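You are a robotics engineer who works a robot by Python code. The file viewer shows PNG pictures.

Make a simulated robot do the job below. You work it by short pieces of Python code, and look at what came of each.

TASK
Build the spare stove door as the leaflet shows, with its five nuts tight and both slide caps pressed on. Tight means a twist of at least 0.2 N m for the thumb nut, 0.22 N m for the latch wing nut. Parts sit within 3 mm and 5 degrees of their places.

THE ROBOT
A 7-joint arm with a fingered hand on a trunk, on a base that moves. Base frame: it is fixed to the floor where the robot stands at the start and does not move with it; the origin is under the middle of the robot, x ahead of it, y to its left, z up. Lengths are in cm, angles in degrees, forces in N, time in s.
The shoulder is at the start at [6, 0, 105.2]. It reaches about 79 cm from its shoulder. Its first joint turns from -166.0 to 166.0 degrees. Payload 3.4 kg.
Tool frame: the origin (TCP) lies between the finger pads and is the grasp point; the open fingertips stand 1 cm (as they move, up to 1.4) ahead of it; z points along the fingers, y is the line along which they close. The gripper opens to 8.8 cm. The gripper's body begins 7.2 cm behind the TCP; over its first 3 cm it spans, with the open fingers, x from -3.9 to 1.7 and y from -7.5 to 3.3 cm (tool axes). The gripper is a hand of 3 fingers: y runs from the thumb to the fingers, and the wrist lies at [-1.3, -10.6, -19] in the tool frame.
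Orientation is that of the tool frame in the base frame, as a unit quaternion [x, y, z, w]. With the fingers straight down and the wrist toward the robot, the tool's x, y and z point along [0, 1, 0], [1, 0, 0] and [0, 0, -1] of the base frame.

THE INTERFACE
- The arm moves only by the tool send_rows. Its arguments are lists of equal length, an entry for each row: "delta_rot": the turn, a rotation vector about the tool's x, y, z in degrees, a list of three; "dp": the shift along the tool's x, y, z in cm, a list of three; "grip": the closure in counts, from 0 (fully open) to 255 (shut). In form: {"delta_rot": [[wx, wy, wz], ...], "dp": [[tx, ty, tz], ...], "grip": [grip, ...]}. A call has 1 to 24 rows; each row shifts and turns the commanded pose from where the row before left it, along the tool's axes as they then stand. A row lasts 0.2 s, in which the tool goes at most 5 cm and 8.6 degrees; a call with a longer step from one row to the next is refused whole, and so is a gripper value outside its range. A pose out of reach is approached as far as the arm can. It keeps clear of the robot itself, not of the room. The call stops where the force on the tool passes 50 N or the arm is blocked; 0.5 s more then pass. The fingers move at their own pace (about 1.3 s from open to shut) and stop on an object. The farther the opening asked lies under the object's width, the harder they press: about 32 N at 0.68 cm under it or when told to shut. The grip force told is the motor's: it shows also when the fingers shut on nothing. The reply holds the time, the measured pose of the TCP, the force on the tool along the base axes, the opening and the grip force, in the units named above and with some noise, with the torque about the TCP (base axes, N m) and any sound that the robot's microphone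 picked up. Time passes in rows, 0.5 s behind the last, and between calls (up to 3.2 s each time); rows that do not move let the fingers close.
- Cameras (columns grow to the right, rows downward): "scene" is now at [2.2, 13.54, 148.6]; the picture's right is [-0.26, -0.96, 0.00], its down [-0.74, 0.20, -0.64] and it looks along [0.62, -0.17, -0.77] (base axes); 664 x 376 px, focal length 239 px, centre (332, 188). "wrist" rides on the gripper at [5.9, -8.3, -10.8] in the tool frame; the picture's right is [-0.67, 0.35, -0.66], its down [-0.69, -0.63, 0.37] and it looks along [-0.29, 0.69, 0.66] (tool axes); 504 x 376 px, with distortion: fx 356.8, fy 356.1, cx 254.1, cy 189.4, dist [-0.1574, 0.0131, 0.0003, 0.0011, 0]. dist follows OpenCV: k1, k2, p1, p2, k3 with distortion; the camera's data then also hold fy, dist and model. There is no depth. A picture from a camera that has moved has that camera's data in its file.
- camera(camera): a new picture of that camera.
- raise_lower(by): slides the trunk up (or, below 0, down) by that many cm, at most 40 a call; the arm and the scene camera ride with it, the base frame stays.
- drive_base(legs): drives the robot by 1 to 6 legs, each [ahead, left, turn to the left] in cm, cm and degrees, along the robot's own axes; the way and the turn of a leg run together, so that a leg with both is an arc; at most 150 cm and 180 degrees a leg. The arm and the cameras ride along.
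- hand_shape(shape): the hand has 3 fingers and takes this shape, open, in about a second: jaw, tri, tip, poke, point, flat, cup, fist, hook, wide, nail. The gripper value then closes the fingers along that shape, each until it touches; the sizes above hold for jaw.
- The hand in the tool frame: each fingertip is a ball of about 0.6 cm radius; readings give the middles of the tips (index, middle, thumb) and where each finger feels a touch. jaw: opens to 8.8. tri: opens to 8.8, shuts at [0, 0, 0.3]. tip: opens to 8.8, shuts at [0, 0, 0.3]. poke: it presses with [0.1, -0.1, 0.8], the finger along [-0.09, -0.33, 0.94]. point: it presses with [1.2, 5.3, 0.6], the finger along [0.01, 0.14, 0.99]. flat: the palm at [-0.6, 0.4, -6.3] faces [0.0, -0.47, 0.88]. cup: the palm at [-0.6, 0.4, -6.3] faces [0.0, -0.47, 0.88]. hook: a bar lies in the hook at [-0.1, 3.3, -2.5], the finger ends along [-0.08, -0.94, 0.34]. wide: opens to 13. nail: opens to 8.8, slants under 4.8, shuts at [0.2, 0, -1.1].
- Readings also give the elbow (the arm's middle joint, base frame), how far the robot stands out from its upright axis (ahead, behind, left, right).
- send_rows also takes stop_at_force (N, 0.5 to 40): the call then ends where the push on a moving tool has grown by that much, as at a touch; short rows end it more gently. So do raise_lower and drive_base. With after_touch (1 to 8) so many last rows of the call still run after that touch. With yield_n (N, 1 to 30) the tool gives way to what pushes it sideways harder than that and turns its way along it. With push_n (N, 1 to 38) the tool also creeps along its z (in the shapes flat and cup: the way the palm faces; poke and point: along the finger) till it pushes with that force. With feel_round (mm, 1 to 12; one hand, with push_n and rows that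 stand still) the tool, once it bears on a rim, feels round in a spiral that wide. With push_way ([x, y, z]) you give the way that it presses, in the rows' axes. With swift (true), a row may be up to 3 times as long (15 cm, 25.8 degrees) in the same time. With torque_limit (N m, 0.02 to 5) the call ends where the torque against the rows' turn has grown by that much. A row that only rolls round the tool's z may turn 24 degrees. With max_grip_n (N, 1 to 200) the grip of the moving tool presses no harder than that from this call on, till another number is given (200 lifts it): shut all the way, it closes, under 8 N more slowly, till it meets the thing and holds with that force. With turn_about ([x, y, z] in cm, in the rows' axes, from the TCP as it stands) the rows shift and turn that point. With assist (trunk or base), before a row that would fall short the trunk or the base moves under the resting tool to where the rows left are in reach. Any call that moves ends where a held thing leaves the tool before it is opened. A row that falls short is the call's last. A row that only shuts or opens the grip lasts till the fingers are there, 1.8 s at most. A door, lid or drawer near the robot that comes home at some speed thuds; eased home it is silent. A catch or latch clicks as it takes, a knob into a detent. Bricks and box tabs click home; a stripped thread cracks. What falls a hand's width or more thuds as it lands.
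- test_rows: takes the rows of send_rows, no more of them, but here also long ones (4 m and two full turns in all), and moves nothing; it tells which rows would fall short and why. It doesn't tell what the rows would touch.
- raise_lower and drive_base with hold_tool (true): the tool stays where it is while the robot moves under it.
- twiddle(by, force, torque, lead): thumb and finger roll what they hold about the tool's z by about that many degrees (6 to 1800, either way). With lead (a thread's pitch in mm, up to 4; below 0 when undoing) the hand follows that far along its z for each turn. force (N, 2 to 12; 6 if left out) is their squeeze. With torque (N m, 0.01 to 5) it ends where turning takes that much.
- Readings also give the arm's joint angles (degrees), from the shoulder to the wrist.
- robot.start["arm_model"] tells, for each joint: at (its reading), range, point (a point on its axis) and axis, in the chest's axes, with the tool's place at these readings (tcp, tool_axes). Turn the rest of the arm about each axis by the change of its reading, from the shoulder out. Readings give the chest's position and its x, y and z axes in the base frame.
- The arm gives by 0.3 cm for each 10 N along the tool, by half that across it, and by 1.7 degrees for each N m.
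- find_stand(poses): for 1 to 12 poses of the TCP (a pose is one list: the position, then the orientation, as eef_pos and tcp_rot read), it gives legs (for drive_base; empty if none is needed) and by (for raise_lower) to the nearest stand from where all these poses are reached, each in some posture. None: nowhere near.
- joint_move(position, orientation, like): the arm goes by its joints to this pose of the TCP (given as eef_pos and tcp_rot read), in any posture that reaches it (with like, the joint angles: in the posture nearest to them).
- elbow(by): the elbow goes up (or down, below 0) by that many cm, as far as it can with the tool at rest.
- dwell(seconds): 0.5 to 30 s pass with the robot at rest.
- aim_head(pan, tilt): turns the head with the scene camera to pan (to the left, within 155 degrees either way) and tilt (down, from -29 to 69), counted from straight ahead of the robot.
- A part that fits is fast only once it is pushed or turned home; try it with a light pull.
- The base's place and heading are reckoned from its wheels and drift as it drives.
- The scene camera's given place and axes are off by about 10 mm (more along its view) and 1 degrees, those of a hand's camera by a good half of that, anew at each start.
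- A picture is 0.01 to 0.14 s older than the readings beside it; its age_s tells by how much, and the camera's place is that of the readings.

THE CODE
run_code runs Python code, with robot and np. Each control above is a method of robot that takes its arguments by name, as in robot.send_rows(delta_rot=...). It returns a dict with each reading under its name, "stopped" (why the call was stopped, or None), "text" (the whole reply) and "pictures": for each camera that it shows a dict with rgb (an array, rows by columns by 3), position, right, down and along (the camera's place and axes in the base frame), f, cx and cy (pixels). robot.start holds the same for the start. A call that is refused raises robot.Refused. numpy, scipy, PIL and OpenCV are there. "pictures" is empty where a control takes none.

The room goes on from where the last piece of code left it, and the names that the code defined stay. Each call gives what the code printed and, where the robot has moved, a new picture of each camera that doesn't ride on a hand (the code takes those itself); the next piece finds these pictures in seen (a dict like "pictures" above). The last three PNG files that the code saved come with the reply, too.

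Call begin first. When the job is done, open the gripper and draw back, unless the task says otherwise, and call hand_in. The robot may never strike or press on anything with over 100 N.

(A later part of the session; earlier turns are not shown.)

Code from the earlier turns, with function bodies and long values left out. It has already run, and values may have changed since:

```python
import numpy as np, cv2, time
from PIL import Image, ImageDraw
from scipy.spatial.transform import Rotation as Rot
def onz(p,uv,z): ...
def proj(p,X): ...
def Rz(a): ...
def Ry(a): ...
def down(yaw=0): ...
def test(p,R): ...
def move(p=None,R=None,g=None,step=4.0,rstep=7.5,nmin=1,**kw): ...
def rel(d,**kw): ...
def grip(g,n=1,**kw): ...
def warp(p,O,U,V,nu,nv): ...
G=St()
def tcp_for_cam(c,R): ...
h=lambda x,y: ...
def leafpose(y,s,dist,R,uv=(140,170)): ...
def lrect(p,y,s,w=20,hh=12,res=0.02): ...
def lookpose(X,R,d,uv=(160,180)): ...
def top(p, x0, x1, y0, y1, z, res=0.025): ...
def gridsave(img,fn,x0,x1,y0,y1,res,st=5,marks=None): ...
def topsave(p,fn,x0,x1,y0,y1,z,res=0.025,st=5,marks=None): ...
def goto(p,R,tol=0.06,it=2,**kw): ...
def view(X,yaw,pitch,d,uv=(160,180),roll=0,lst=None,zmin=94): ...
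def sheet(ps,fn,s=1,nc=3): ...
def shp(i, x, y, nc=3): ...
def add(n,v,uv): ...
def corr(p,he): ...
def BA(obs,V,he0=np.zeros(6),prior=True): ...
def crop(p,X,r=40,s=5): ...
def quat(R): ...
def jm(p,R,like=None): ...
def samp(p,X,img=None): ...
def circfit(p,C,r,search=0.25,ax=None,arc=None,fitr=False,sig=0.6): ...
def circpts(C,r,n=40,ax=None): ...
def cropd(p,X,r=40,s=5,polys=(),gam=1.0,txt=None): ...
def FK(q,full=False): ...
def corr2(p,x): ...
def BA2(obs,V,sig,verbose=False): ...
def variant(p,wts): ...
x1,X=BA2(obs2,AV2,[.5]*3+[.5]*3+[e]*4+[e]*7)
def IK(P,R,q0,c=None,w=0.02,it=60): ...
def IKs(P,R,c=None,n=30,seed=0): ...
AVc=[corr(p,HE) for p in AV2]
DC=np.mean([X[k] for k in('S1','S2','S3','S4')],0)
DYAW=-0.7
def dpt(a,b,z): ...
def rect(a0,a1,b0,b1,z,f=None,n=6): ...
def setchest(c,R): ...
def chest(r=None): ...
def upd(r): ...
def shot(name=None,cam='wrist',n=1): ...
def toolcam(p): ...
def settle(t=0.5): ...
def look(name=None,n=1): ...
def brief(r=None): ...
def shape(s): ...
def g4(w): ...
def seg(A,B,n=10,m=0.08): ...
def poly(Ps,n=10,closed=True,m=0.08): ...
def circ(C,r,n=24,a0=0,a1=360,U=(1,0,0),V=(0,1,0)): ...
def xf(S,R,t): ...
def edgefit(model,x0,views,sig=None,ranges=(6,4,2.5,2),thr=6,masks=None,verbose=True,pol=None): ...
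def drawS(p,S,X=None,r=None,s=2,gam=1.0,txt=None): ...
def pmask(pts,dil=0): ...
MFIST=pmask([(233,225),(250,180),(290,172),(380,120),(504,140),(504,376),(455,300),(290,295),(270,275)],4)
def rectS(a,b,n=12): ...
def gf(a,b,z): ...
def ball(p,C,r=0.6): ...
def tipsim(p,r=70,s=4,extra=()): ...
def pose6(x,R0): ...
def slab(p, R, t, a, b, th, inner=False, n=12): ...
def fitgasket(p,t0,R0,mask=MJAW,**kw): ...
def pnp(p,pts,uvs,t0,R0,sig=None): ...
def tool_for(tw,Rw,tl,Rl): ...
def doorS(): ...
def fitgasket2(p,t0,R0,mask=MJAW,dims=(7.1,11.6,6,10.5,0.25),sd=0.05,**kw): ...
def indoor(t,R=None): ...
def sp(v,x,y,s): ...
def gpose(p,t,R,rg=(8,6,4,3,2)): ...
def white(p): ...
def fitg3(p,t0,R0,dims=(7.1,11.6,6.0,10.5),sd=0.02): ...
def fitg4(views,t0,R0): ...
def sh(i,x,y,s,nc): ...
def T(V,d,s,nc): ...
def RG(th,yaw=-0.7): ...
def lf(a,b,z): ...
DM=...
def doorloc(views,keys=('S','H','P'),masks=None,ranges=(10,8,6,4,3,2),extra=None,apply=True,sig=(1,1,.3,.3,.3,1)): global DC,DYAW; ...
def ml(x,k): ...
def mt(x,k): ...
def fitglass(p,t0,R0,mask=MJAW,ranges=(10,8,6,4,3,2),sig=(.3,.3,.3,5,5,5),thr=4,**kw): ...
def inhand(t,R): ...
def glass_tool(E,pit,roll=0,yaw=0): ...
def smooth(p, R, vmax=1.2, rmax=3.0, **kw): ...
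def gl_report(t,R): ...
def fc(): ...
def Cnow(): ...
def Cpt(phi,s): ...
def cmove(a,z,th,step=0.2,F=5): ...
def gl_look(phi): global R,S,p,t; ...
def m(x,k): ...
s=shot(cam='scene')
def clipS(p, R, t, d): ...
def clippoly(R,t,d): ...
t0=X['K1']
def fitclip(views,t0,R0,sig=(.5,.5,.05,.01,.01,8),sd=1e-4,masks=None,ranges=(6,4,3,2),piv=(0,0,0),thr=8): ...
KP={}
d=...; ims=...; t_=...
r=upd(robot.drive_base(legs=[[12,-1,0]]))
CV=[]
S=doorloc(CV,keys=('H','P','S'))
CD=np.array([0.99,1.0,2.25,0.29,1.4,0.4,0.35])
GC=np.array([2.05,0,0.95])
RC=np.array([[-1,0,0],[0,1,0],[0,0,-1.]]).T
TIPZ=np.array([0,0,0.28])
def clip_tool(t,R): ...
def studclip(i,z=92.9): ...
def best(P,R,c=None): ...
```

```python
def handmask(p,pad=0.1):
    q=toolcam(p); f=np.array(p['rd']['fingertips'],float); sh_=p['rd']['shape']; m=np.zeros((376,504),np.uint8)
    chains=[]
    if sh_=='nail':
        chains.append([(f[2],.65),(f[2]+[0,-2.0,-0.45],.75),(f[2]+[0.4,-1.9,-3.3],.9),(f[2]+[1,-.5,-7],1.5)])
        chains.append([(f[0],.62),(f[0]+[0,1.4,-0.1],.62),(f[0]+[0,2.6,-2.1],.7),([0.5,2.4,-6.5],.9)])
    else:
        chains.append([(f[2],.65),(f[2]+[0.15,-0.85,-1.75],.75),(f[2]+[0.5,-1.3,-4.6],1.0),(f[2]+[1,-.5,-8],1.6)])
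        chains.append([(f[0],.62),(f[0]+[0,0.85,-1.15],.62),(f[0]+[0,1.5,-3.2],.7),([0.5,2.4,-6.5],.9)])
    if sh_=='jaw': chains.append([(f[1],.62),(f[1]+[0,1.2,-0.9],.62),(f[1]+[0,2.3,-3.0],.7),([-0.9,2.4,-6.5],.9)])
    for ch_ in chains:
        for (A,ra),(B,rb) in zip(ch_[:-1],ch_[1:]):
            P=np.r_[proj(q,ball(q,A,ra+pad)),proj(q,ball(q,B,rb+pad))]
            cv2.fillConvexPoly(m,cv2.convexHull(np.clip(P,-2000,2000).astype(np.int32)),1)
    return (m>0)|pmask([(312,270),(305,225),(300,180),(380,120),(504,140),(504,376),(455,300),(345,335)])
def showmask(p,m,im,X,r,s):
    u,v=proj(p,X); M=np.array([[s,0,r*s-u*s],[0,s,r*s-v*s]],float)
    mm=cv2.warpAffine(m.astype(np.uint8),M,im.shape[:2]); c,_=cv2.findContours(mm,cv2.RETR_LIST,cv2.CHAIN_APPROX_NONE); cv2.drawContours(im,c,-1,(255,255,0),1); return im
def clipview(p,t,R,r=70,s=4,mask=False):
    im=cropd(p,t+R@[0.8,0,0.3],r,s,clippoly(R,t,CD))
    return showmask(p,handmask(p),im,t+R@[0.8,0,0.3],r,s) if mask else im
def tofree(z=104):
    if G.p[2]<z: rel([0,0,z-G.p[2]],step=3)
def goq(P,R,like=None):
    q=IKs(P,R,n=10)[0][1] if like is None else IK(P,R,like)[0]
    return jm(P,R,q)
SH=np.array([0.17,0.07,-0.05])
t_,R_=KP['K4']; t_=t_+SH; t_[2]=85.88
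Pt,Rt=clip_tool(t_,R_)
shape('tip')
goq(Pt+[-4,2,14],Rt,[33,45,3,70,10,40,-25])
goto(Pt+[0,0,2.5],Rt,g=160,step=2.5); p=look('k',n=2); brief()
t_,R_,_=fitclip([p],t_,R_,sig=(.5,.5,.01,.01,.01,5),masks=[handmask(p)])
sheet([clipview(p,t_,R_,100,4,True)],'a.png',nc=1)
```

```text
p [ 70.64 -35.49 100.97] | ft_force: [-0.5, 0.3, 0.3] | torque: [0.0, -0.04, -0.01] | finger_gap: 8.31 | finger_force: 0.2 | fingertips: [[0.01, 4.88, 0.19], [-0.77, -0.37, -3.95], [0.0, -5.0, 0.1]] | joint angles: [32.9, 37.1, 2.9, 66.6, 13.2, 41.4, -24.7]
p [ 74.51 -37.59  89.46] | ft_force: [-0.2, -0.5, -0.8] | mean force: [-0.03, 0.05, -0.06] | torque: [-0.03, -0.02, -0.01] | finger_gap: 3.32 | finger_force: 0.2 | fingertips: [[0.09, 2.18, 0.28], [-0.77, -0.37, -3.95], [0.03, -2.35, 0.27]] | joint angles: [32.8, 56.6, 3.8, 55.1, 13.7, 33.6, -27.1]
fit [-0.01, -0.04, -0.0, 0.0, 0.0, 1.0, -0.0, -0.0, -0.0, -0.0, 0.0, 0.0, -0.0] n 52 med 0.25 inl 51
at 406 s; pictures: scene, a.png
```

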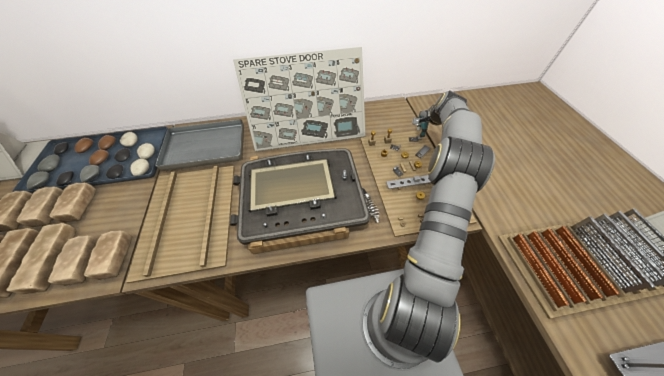

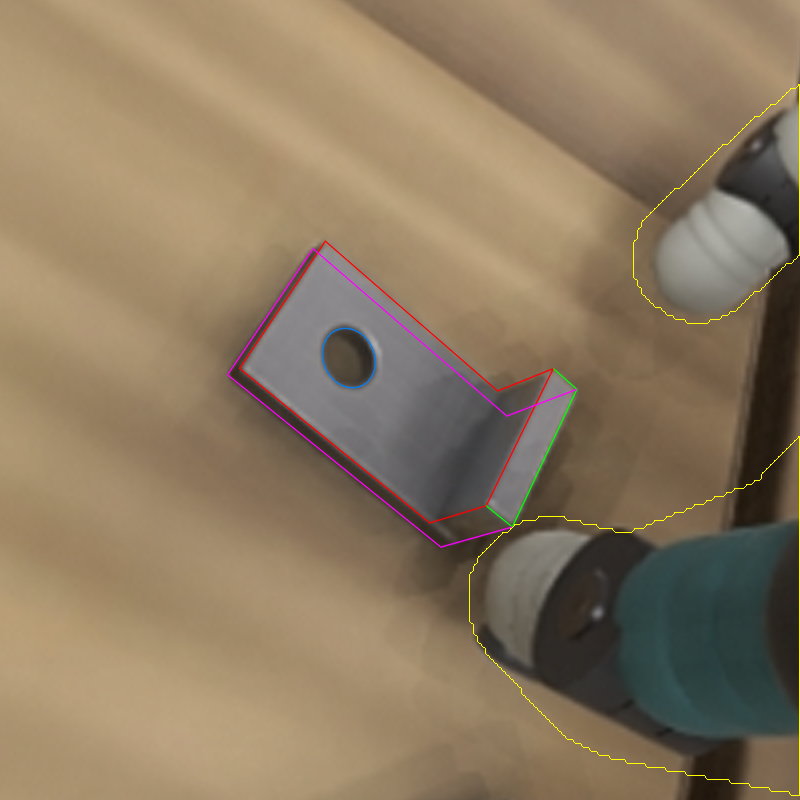

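```python
def fine(P,R,tol=0.05,it=4,F=None,verbose=True,gain=1.0):
    kw={} if F is None else dict(stop_at_force=F)
    for i in range(it):
        e=np.array(P)-G.p; a=np.degrees(Rot.from_matrix(G.R.T@R).magnitude())
        if np.abs(e).max()<tol and a<0.4: break
        r=move(G.p+e*gain,R,step=0.5,rstep=2,**kw)
        if r['stopped']: break
        settle()
    if verbose: print('fine',i,'err',G.p-P,round(np.degrees(Rot.from_matrix(G.R.T@R).magnitude()),2))
Pt,Rt=clip_tool(t_,R_)
move(Pt+[0,0,0.3],Rt,step=0.6); settle(); fine(Pt,Rt)
p=look(); t_,R_,_=fitclip([p],t_,R_,sig=(.5,.5,.01,.01,.01,5),masks=[handmask(p)]); a=clipview(p,t_,R_)
print('tab in tool',G.R.T@(t_+R_@GC-G.p))
grip(255,max_grip_n=7); brief()
p=look(); t_,R_,_=fitclip([p],t_,R_,sig=(.2,.2,.05,3,3,5),masks=[handmask(p)],piv=GC); b=clipview(p,t_,R_)
tl,Rl=inhand(t_,R_)
rel([0,0,2],step=0.5); p=look(); brief()
t_,R_,_=fitclip([p],G.p+G.R@tl,G.R@Rl,sig=(.1,.1,.05,5,5,5),masks=[handmask(p)],piv=GC); c=clipview(p,t_,R_)
tl,Rl=inhand(t_,R_); print(tl,Rot.from_matrix(RC.T@Rl).as_rotvec(degrees=True))
sheet([a,b,c],'a.png')
```

```text
fine 3 err [0.07 0.07 0.01] 0.18
fit [0.06, 0.07, -0.0, 0.0, -0.0, -0.12, 0.0, -0.0, -0.0, 0.0, -0.0, 0.0, 0.0] n 52 med 0.22 inl 50
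tab in tool [-0.   -0.02  0.29]
p [ 74.64 -37.58  87.11] | ft_force: [0.8, -0.2, 0.6] | mean force: [0.15, -0.31, 0.08] | torque: [0.03, -0.01, 0.0] | finger_gap: 1.69 | finger_force: 6.6 | fingertips: [[0.09, 1.42, 0.3], [-0.75, -0.36, -4.51], [0.04, -1.43, 0.3]] | touch: [[0.0, 1.04, 0.27], -, [0.02, -0.92, 0.32]] | joint angles: [33.5, 59.5, 5.1, 54.4, 13.9, 31.8, -29.3] | joints allow a turn about the tool's z of: [70.0, -20.0]
fit [0.05, -0.03, 0.0, -0.47, -0.48, 0.75, 0.0, -0.0, 0.0, -0.0, 0.0, 0.0, -0.0] n 37 med 0.14 inl 36
p [ 74.56 -37.57  88.98] | ft_force: [0.3, 0.4, -0.3] | mean force: [0.38, -0.06, -0.1] | torque: [0.02, 0.0, -0.01] | finger_gap: 1.69 | finger_force: 7.7 | fingertips: [[0.09, 1.42, 0.3], [-0.68, -0.25, -4.92], [0.04, -1.43, 0.3]] | touch: [[-0.1, 1.09, 0.28], -, [-0.07, -0.89, 0.31]] | joint angles: [33.3, 57.5, 4.6, 54.4, 13.7, 33.8, -28.4]
fit [0.02, -0.01, -0.01, -5.63, 0.82, -0.89, 0.0, -0.0, -0.0, 0.0, -0.0, 0.0, -0.0] n 37 med 0.18 inl 37
[1.92 0.09 1.45] [ 0.99 -5.97 -0.42]
at 417 s; pictures: scene, a.png
```

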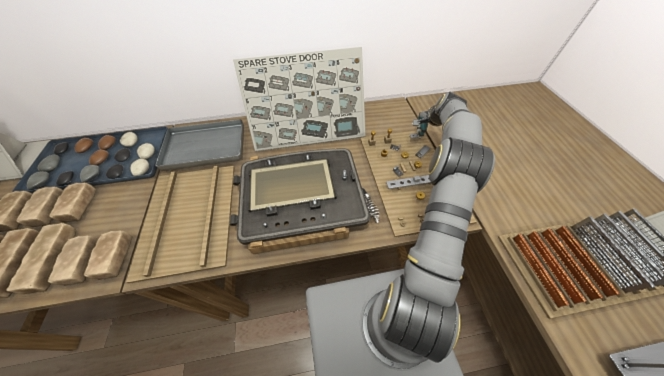

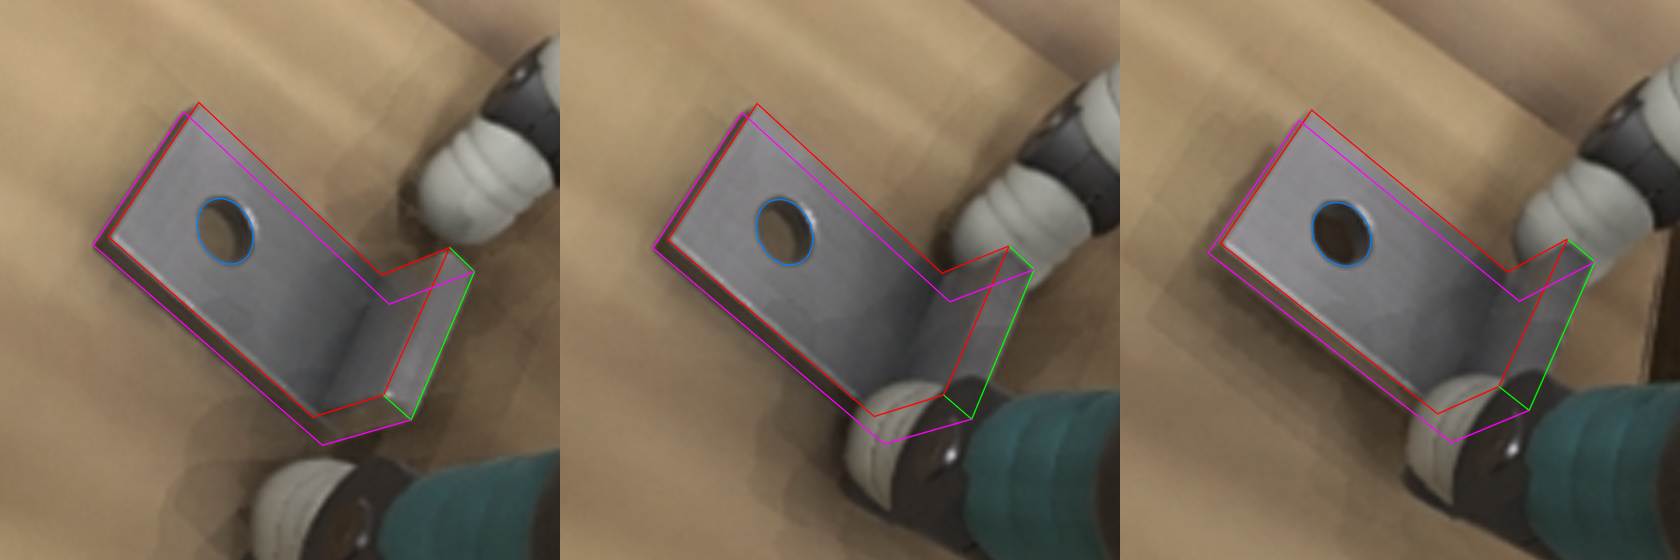

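```python
grip(255,max_grip_n=12)
rel([-2,0,13],step=2.5)
move([58,-15,103],down(25),step=3); 
ts,Rs_=studclip(2,95.3)
Pt,Rt=tool_for(ts,Rs_,tl,Rl); print(Pt,test(Pt+[0,0,3],Rt)[:150])
move(Pt+[0,0,3],Rt,step=3); brief()
def heldclip(p,tl,Rl,sig=(.05,.05,.03,6,6,6),mask=None):
    m=handmask(p) if mask is None else handmask(p)|mask
    t_,R_,_=fitclip([p],G.p+G.R@tl,G.R@Rl,sig=sig,masks=[m],piv=GC,ranges=(10,8,6,4,3,2)); tl,Rl=inhand(t_,R_); print('in hand',tl,Rot.from_matrix(RC.T@Rl).as_rotvec(degrees=True)); return t_,R_,tl,Rl
p=look(n=2); t_,R_,tl,Rl=heldclip(p,tl,Rl)
def studpolys(i):
    c=studclip(i,94.67)[0]; return [circpts(c,0.21),circpts(c-[0,0,1.77],0.3)]
Image.fromarray(cropd(p,t_+[0,0,-1],110,4,clippoly(R_,t_,CD)+studpolys(2),0.8)).save('a.png')
```

```text
[51.96  4.21 96.49] every row is in reach
fingertips at the last pose, as now bent (base frame): [[51.7, 5.5, 99.1], [52.9, 4.0, 104.2], [51.7, 2.8, 99.2]]
p [51.78  3.94 99.38] | ft_force: [-0.1, -0.4, 0.0] | torque: [0.01, -0.05, 0.0] | finger_gap: 1.6 | finger_force: 12.1 | fingertips: [[0.09, 1.42, 0.3], [-0.68, -0.25, -4.92], [-0.06, -1.29, 0.15]] | touch: [[-0.04, 1.09, 0.34], -, [-0.04, -0.86, 0.22]] | joint angles: [27.1, 13.3, 34.1, 107.3, 32.2, 66.4, -95.9] | joints allow a turn about the tool's z of: [90.0, -110.0]
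fit [-0.07, 0.07, 0.0, -1.49, -1.23, 0.5, -0.0, -0.0, 0.0, 0.0, 0.0, 0.0, -0.0] n 37 med 0.18 inl 37
in hand [1.97 0.11 1.49] [-0.52 -7.21 -0.01]
at 425 s; pictures: scene, a.png
```

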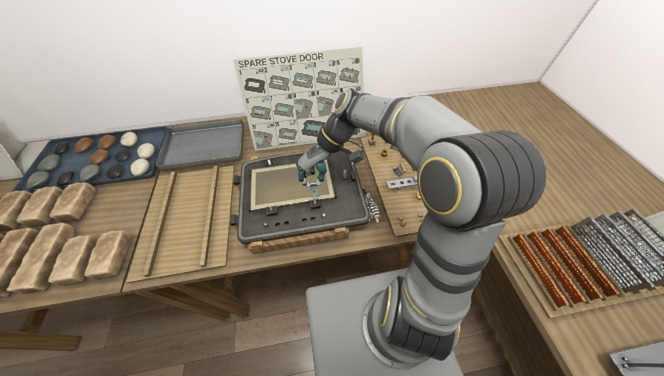

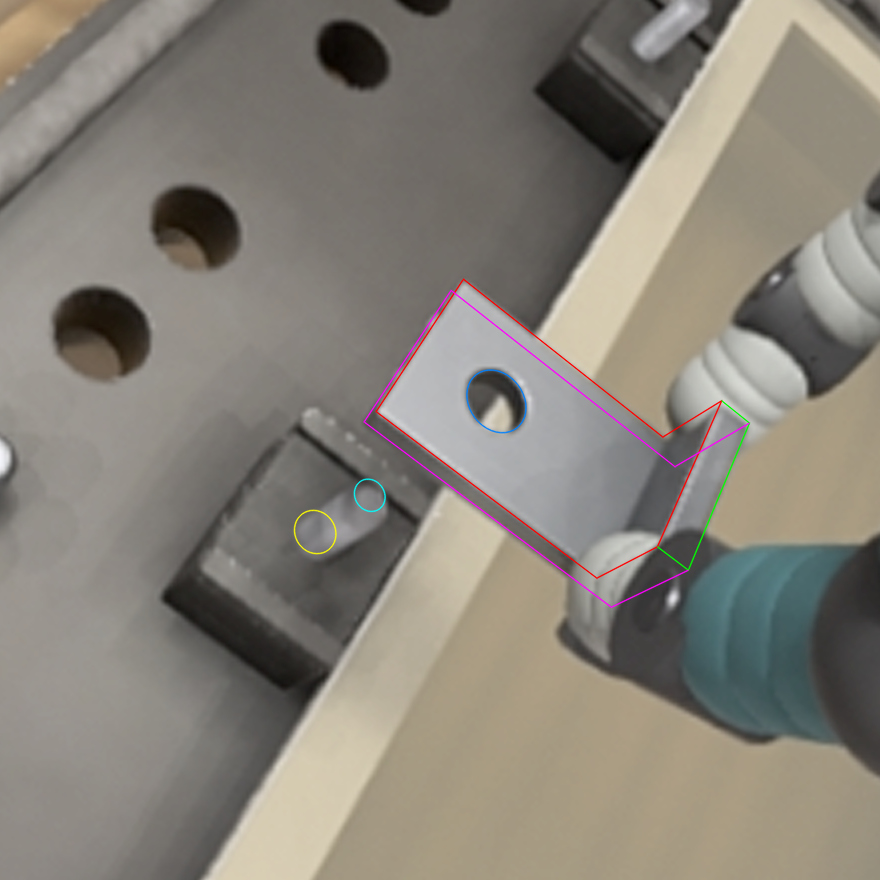

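```python
def gasketS(): return xf(rectS(6.02,10.52,40),Rz(GK[2]),np.array([GK[0],GK[1],92.45]))
GK=np.zeros(3)
def mgk(x,k): return xf(xf(rectS(x[4],x[5],40),Rz(x[3]),x[:3]),Rz(DYAW),DC)
xk=edgefit(mgk,[0,0,92.45,0,6,10.5],CV,masks=[MFIST]*3,thr=10,ranges=(4,3,2))
GKS=xf(rectS(xk[4],xk[5],40),Rz(xk[3]),xk[:3])
def partmask(p,pts,dil=4):
    P=np.atleast_2d(proj(p,np.concatenate(pts))); m=np.zeros((376,504),np.uint8)
    cv2.fillConvexPoly(m,cv2.convexHull(np.clip(P,-2000,2000).astype(np.int32)),1); return cv2.dilate(m,np.ones((2*dil+1,)*2,np.uint8))>0
def dooroff(p,mask,keys=('H','P'),gask=True,sig=(.15,.15,.05,.1,.1,.1)):
    # where the door seems to be in this one picture, as a shift near the TCP
    S=np.concatenate([circ(c[:3],c[3],16 if c[3]>0.5 else 8) for k in keys for c in DM[k]]+([GKS] if gask else []))
    S=xf(S,Rz(DYAW),DC); c=p['position']
    m=lambda x,k:xf(S-np.r_[c,0,0,0],pose6(x,np.eye(3)),c+x[:3])
    x=edgefit(m,np.zeros(6),[p],masks=[mask],thr=10,ranges=(5,3,2),sig=sig)
    return lambda Q:pose6(x,np.eye(3))@(np.array(Q)-c)+c+x[:3]
ts,Rs_=studclip(2,95.0)
Pt,Rt=tool_for(ts,Rs_,tl,Rl)
move(Pt+[0,0,0.3],Rt,step=0.8,rstep=2); settle(); fine(Pt,Rt)
p=look(n=2); t_,R_,tl,Rl=heldclip(p,tl,Rl)
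f=dooroff(p,handmask(p)|partmask(p,clippoly(R_,t_,CD)))
print('hole-stud',t_-f(studclip(2,94.67)[0]),'abs',t_-studclip(2,94.67)[0],indoor(t_,R_)[1])
Image.fromarray(cropd(p,t_+[0,0,-0.5],90,5,clippoly(R_,t_,CD)+studpolys(2),0.8)).save('a.png')
```

```text
fit [0.08, 0.02, 92.46, 0.03, 6.02, 10.5] n 367 med 0.14 inl 367
fine 3 err [ 0.05 -0.04 -0.05] 0.39
fit [0.02, 0.02, 0.01, 0.29, 0.05, 0.18, -0.0, 0.0, 0.0, 0.0, 0.0, -0.0, 0.0] n 38 med 0.16 inl 38
in hand [1.95 0.13 1.48] [-0.24 -7.16  0.18]
fit [0.01, -0.0, 0.0, -0.0, -0.11, 0.02] n 128 med 0.17 inl 128
hole-stud [ 0.04 -0.03  0.28] abs [ 0.07 -0.03  0.29] [ 0.09 -0.2   0.4 ]
at 432 s; pictures: scene, a.png
```

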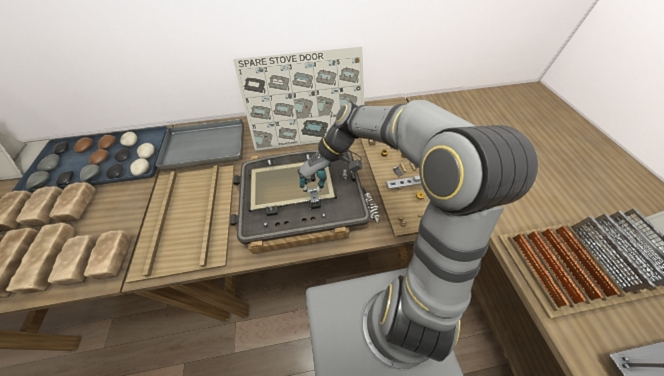

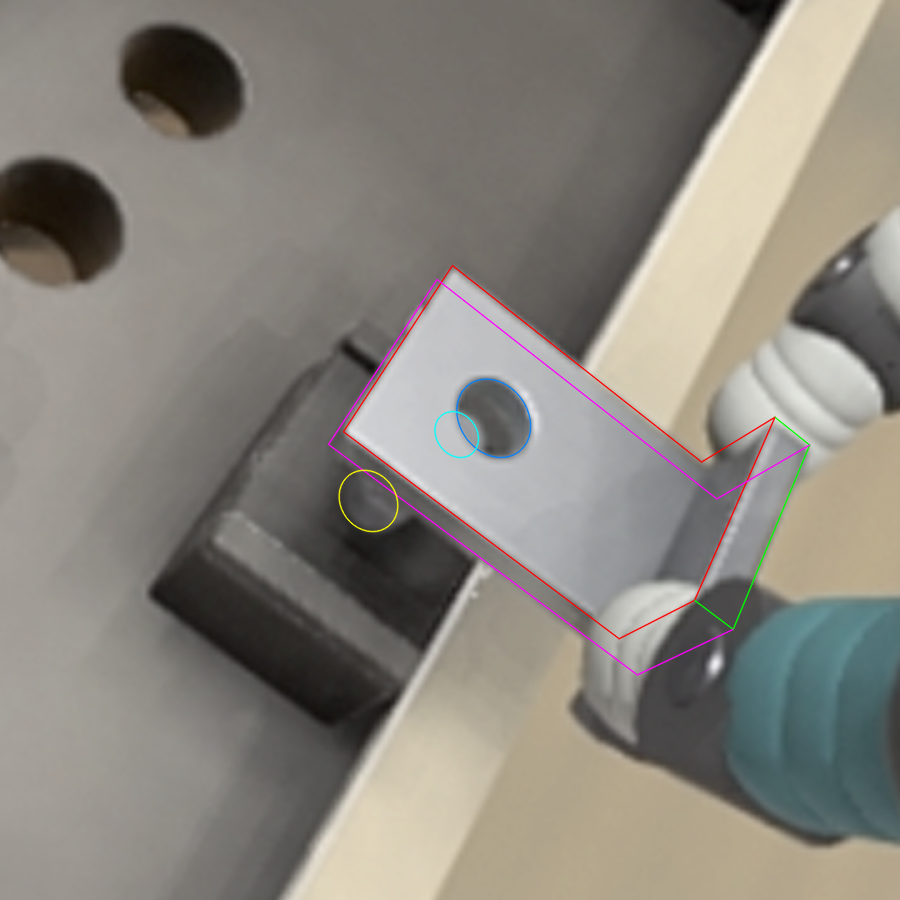

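```python
r=rel([-0.04,0.03,-0.9],step=0.15,stop_at_force=2)
p=look(n=2); brief()
sm=partmask(p,studpolys(2)[:1]+[circpts(studclip(2,94.2)[0],0.3)],2)
t_,R_,tl,Rl=heldclip(p,tl,Rl,mask=sm); print(t_-studclip(2,94.67)[0],indoor(t_,R_)[1])
Image.fromarray(cropd(p,t_+[0,0,-0.5],90,5,clippoly(R_,t_,CD)+studpolys(2),0.8)).save('a.png')
```

```text
p [51.96  4.22 95.18] | ft_force: [0.7, 0.2, -0.3] | mean force: [-0.29, -0.1, -0.39] | torque: [0.03, -0.03, -0.01] | finger_gap: 1.6 | finger_force: 11.8 | fingertips: [[0.09, 1.42, 0.3], [-0.68, -0.25, -4.92], [-0.06, -1.29, 0.15]] | touch: [[-0.04, 1.15, 0.28], -, [0.03, -0.85, 0.26]] | joint angles: [29.5, 19.8, 37.3, 109.6, 30.5, 59.8, -97.7]
fit [-0.01, -0.02, -0.0, -0.5, -0.49, 0.8, 0.0, 0.0, 0.0, -0.0, 0.0, 0.0, 0.0] n 27 med 0.14 inl 27
in hand [1.95 0.08 1.49] [-0.78 -7.65  0.95]
[-0.05  0.05 -0.68] [-0.38 -0.72  1.17]
at 435 s; pictures: scene, a.png
```

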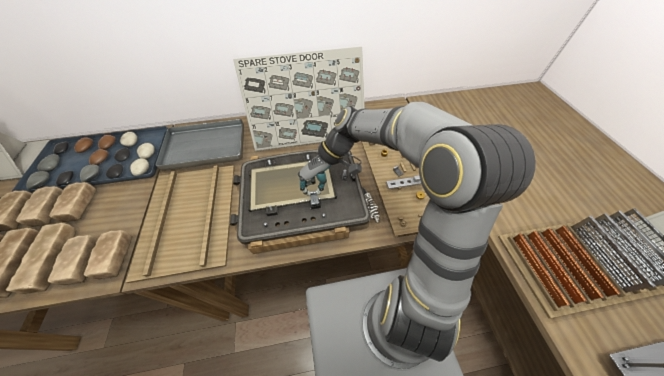

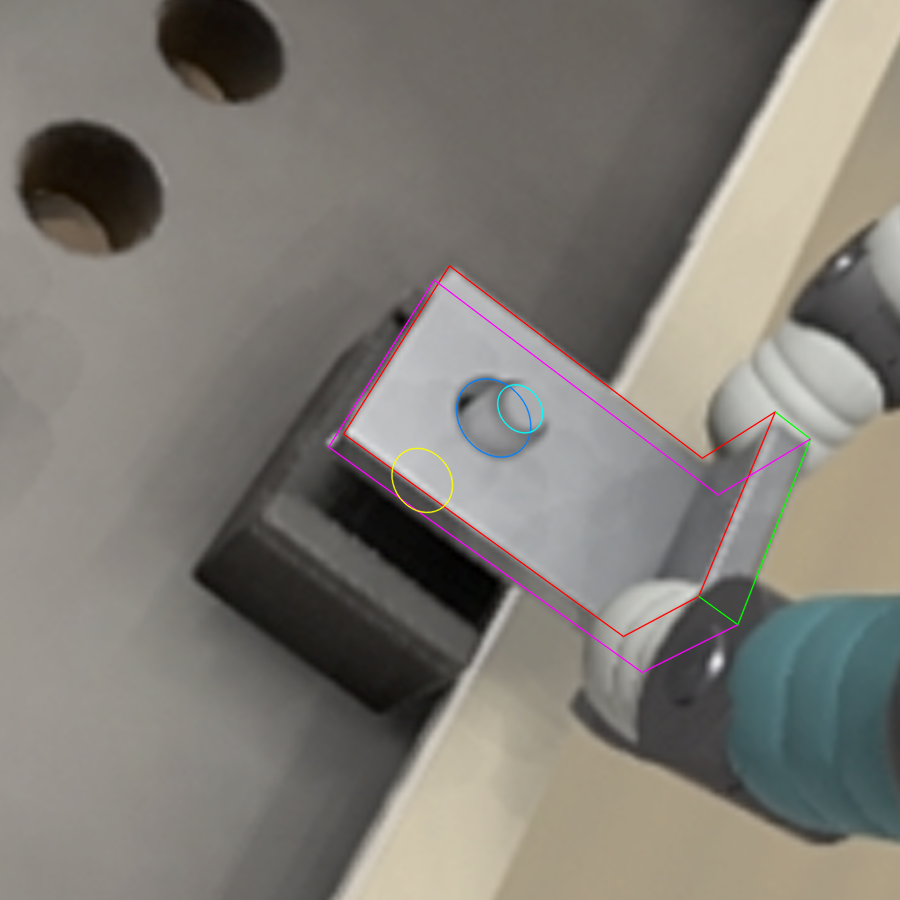

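```python
def studmask(p,i,z0): return partmask(p,[circpts(studclip(i,94.67)[0],0.3),circpts(studclip(i,z0)[0],0.3)],2)
Pt,Rt=tool_for(*studclip(2,92.6),tl,Rl)
r=move(Pt,Rt,step=0.12,rstep=0.5,stop_at_force=2.5)
p=look(n=2); brief()
t_,R_,tl,Rl=heldclip(p,tl,Rl,mask=studmask(p,2,93.3)); print(indoor(t_,R_))
a=cropd(p,t_+[0,0,0],90,4,clippoly(R_,t_,CD),0.8)
if t_[2]<93.02:
    grip(165); p=look(n=2); b=cropd(p,t_+[0,0,0],90,4,[],0.8)
    rel([0,0,2.5],step=0.6); p=look(n=2)
    t_,R_,_=fitclip([p],t_,R_,sig=(.1,.1,.1,2,2,3),masks=[handmask(p)|studmask(p,2,93.3)]); print(indoor(t_,R_))
    sheet([a,b,cropd(p,t_,90,4,clippoly(R_,t_,CD),0.8)],'a.png',s=0.8)
else: sheet([a],'a.png',nc=1)
```

```text
STOPPED: stopped in row 12: the force on the tool changed by as much as was asked; the commanded pose now lies on the row's line, as far along as the tool got
p [52.05  3.99 94.11] | ft_force: [0.5, 1.3, 0.4] | mean force: [0.61, 1.43, 1.05] | torque: [0.02, -0.01, -0.01] | finger_gap: 1.53 | finger_force: 11.9 | fingertips: [[0.09, 1.42, 0.3], [-0.68, -0.25, -4.92], [-0.06, -1.29, 0.15]] | touch: [[0.04, 1.13, 0.28], -, [-0.05, -0.92, 0.22]] | joint angles: [29.5, 21.3, 36.8, 110.1, 30.5, 58.3, -97.9]
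fit [0.02, 0.02, 0.01, 0.66, 1.95, -1.86, -0.0, 0.0, 0.0, 0.0, 0.0, -0.0, 0.0] n 23 med 0.14 inl 23
in hand [1.97 0.18 1.42] [-0.04 -5.69 -0.87]
(array([-8.38, -6.04, 93.02]), array([ 0.45,  1.79, -1.8 ]))
fit [-0.0, 0.03, -0.03, 0.02, 0.75, 0.82, 0.0, -0.0, -0.0, 0.0, -0.0, -0.0, 0.0] n 34 med 0.19 inl 30
(array([-8.38, -6.01, 92.98]), array([ 0.43,  2.54, -0.98]))
at 442 s; pictures: scene, a.png
```

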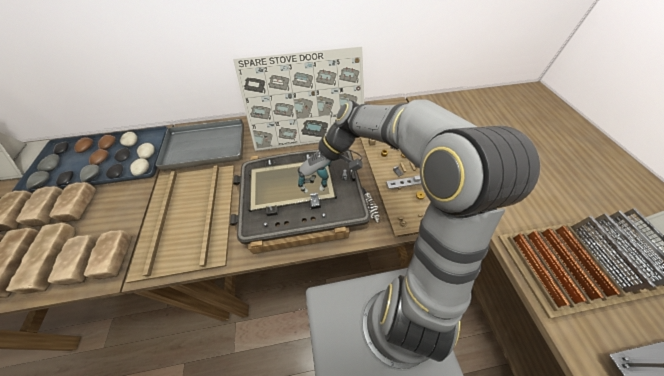

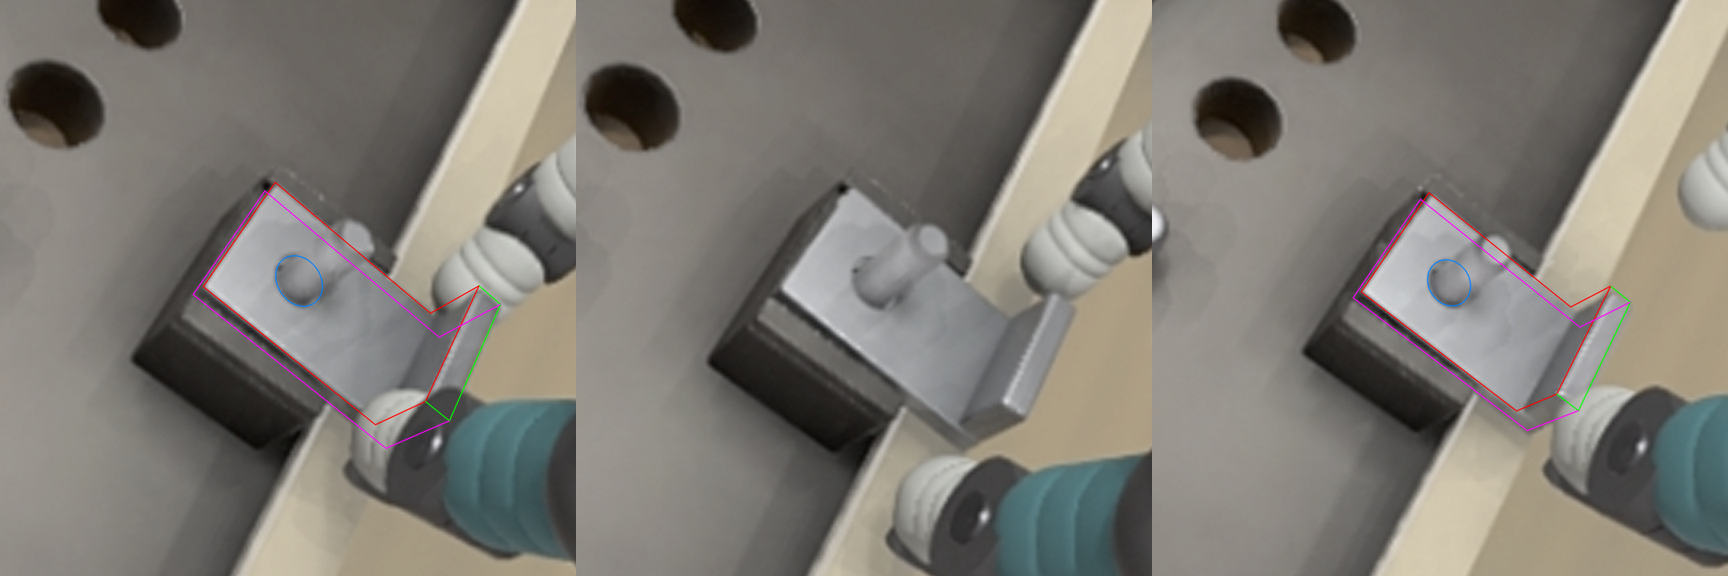

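```python
pa=p
move(dpt(-8,-5,98.5),down(10),step=2); pb=look(n=2)
t_,R_,_=fitclip([pa,pb],t_,R_,sig=(.2,.2,.3,5,5,5),masks=[handmask(q)|studmask(q,2,93.3) for q in (pa,pb)]); print(indoor(t_,R_))
sheet([cropd(q,t_,55,7,[],0.8) for q in (pa,pb)],'a.png',nc=2)
```

```text
fit [0.02, 0.0, -0.01, -0.14, -2.44, -1.9, 0.0, -0.0, -0.0, 0.0, -0.0, -0.0, 0.0] n 69 med 0.25 inl 58
(array([-8.37, -6.01, 92.98]), array([ 0.38,  0.09, -2.88]))
at 446 s; pictures: scene, a.png
```

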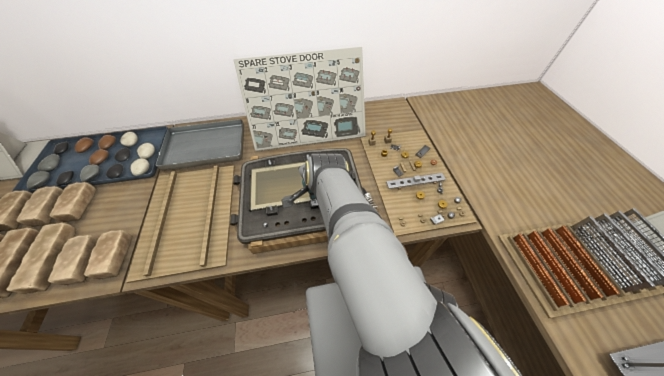

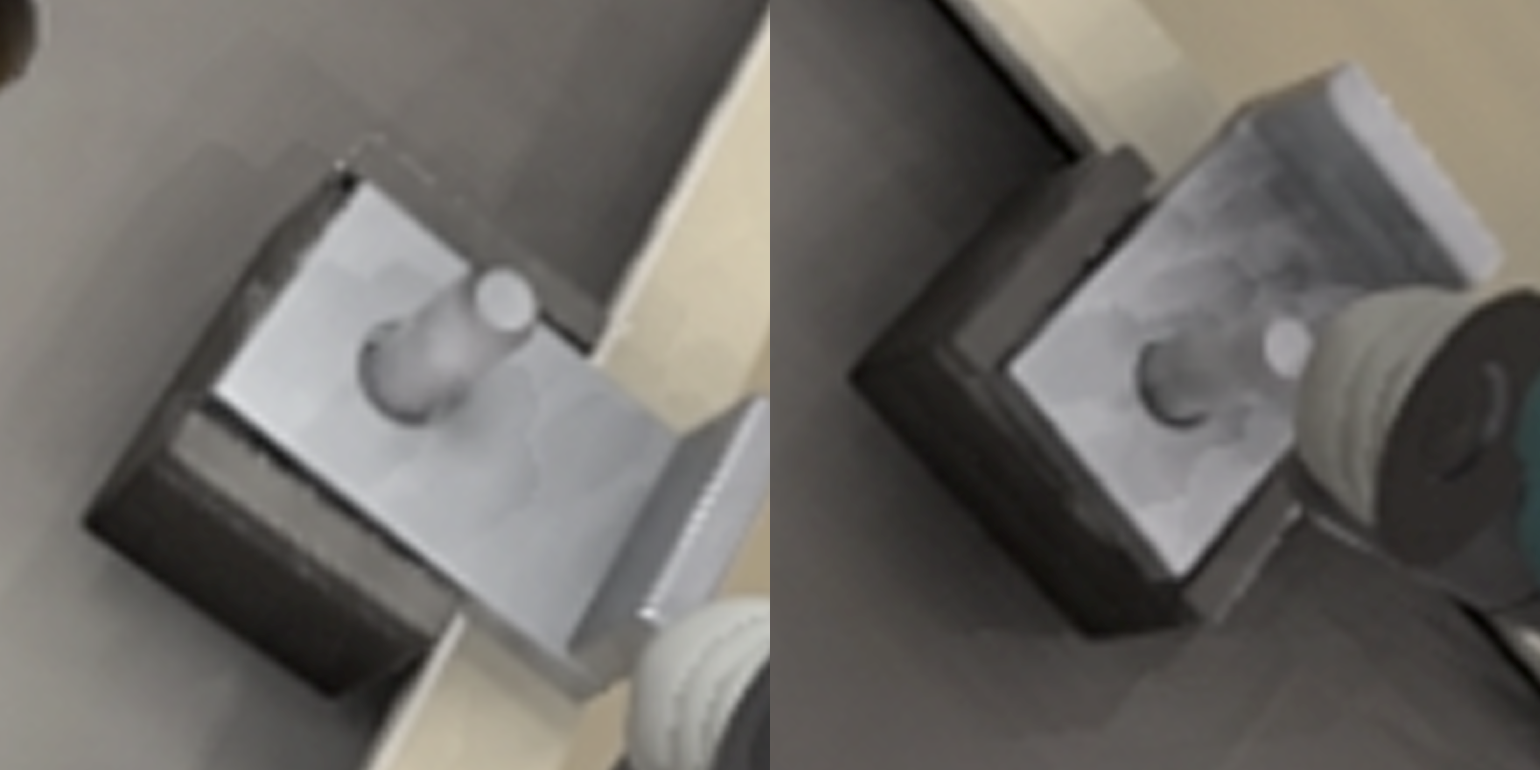

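```python
def pickclip(n,like=None,tilt=False,zb=85.88):
    t_,R_=KP[n]; t_=t_+SH
    if not tilt: t_[2]=zb
    Pt,Rt=clip_tool(t_,R_); up=-Rt[:,2]
    tofree(103)
    if like is not None: goq(Pt+[0,0,14],Rt,like)
    else:
        tx=test(Pt+[0,0,14],Rt); assert tx.startswith('every'),tx
        move(Pt+[0,0,14],Rt,g=160)
    goto(Pt+up*2.5,Rt,g=160,step=2.5,it=1); p=look(n=2); print(G.q)
    sg=(.5,.5,.01,.01,.01,5) if not tilt else (.5,.5,.03,1,1,5)
    t_,R_,_=fitclip([p],t_,R_,sig=sg,masks=[handmask(p)]); a=clipview(p,t_,R_)
    Pt,Rt=clip_tool(t_,R_)
    r=move(Pt+up*0.3,Rt,step=0.6,stop_at_force=3); assert not r['stopped']
    settle(); fine(Pt,Rt,it=2)
    p=look(); t_,R_,_=fitclip([p],t_,R_,sig=sg,masks=[handmask(p)])
    off=G.R.T@(t_+R_@GC-G.p); print('tab in tool',off)
    if abs(off[0])>0.07 or abs(off[1])>0.15:
        rel(G.R@[off[0],off[1],0],step=0.1); p=look(); t_,R_,_=fitclip([p],t_,R_,sig=sg,masks=[handmask(p)]); off=G.R.T@(t_+R_@GC-G.p); print('tab in tool',off)
    assert abs(off[0])<0.13
    grip(255,max_grip_n=7); grip(255,max_grip_n=12); brief()
    p=look(); t_,R_,_=fitclip([p],t_,R_,sig=(.2,.2,.05,3,3,5),masks=[handmask(p)],piv=GC); b=clipview(p,t_,R_)
    tl,Rl=inhand(t_,R_)
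    rel([0,0,2],step=0.5); p=look(); t_,R_,tl,Rl=heldclip(p,tl,Rl,sig=(.1,.1,.05,5,5,5))
    sheet([a,b,clipview(p,t_,R_)],'a.png')
    return tl,Rl
tl,Rl=pickclip('K3')
```

```text
[ 42.6  44.   33.   84.9 -63.6  32.   59.6]
fit [0.1, -0.07, 0.0, -0.0, -0.0, 0.09, 0.0, -0.0, 0.0, 0.0, 0.0, 0.0, -0.0] n 51 med 0.16 inl 50
fine 1 err [-0.03 -0.02 -0.01] 0.3
fit [0.01, 0.02, 0.0, -0.0, -0.0, -0.12, 0.0, -0.0, 0.0, 0.0, 0.0, 0.0, -0.0] n 50 med 0.24 inl 50
tab in tool [0.05 0.01 0.27]
p [ 71.37 -29.31  87.1 ] | ft_force: [0.5, -0.2, 0.5] | mean force: [0.03, -0.04, -0.03] | torque: [0.01, -0.02, -0.02] | finger_gap: 1.63 | finger_force: 12.3 | fingertips: [[0.19, 1.19, 0.32], [-0.71, -0.3, -4.77], [0.03, -1.45, 0.2]] | touch: [[0.17, 0.79, 0.25], -, [0.1, -1.12, 0.07]] | joint angles: [40.7, 46.4, 30.1, 84.8, -66.0, 29.3, 62.7] | joints allow a turn about the tool's z of: [70.0, -90.0]
fit [-0.02, 0.17, 0.01, -0.28, 0.61, 5.71, 0.0, 0.0, 0.0, -0.0, 0.0, 0.0, -0.0] n 38 med 0.11 inl 38
fit [-0.01, -0.02, 0.0, -3.79, 1.96, -9.32, 0.0, 0.0, -0.0, 0.0, -0.0, -0.0, -0.0] n 35 med 0.14 inl 35
in hand [2.12 0.02 1.38] [ 0.14 -4.95 -3.54]
at 461 s; pictures: scene, a.png
```

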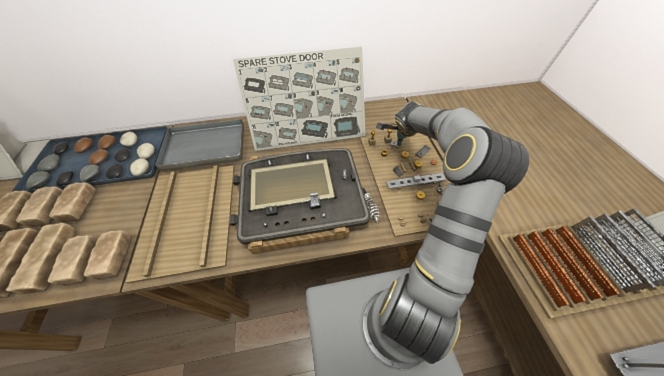

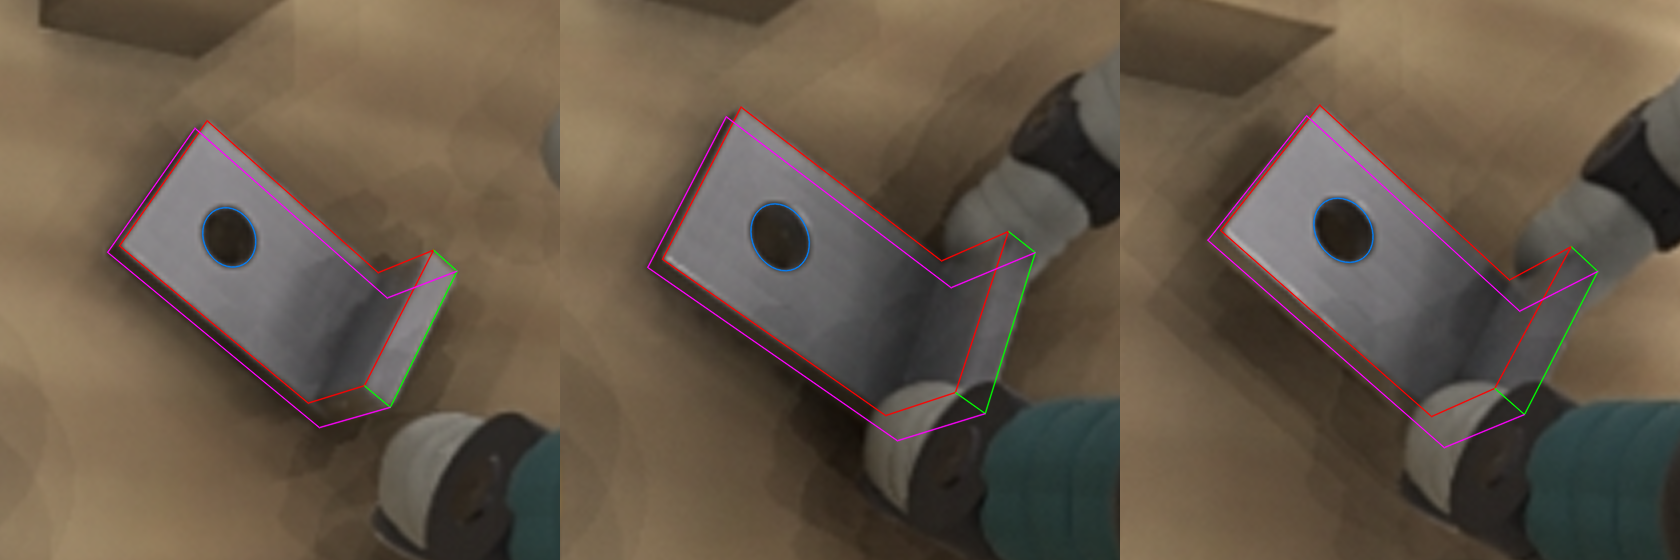

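```python
def alignclip(i,tl,Rl):
    ts,Rs_=studclip(i,95.0)
    Pt,Rt=tool_for(ts,Rs_,tl,Rl)
    tx=test(Pt+[0,0,2.5],Rt); assert tx.startswith('every'),tx
    move(Pt+[0,0,2.5],Rt,step=3); p=look(n=2); print(G.q); t_,R_,tl,Rl=heldclip(p,tl,Rl)
    a=cropd(p,t_+[0,0,-1],100,4,clippoly(R_,t_,CD)+studpolys(i),0.8)
    Pt,Rt=tool_for(ts,Rs_,tl,Rl)
    move(Pt+[0,0,0.3],Rt,step=0.8,rstep=2); settle(); fine(Pt,Rt,it=3)
    p=look(n=2); t_,R_,tl,Rl=heldclip(p,tl,Rl)
    f=dooroff(p,handmask(p)|partmask(p,clippoly(R_,t_,CD)))
    e1=t_-f(studclip(i,94.67)[0]); e2=t_-studclip(i,94.67)[0]; print('hole-stud',e1,'abs',e2,indoor(t_,R_)[1])
    sheet([a,cropd(p,t_+[0,0,-0.5],100,4,clippoly(R_,t_,CD)+studpolys(i),0.8)],'a.png',nc=2)
    return tl,Rl,(e1+e2)/2
rel([-3,0,13],step=2.5)
Pt,Rt=tool_for(*studclip(4,100),tl,Rl)
print(test(Pt,Rt)[:300])
move([62,-10,103],down(-55),step=3); print(G.q); print(test(Pt,Rt)[:300])
tl,Rl,err=alignclip(4,tl,Rl)
```

```text
every row is in reach
fingertips at the last pose, as now bent (base frame): [[64.6, 2.7, 100.8], [63.3, 3.9, 106.0], [64.5, 5.4, 100.9]]
[ 32.   14.1  47.5 101.7 -51.1  63.8  90.4]
every row is in reach
fingertips at the last pose, as now bent (base frame): [[64.3, 2.8, 100.9], [63.1, 4.0, 106.1], [64.3, 5.5, 101.0]]
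[ -3.1  44.1  41.2  70.3 -58.9  97.2 133.5]
fit [-0.06, 0.01, -0.0, 1.61, 2.65, 3.1, 0.0, 0.0, -0.0, 0.0, -0.0, 0.0, 0.0] n 36 med 0.19 inl 36
in hand [ 2.02 -0.14  1.46] [-1.66 -7.55 -0.51]
fine 1 err [-0.01 -0.02 -0.03] 0.27
fit [-0.06, -0.0, 0.01, -0.43, 0.3, 3.53, 0.0, 0.0, 0.0, 0.0, 0.0, 0.0, -0.0] n 39 med 0.23 inl 37
in hand [ 1.95 -0.25  1.45] [-1.47 -7.8   3.05]
fit [0.03, -0.08, 0.01, -0.01, 0.0, 0.0] n 13 med 0.05 inl 13
hole-stud [-0.11  0.18  0.3 ] abs [-0.08  0.1   0.31] [  -0.2    -0.47 -176.64]
at 471 s; pictures: scene, a.png
```

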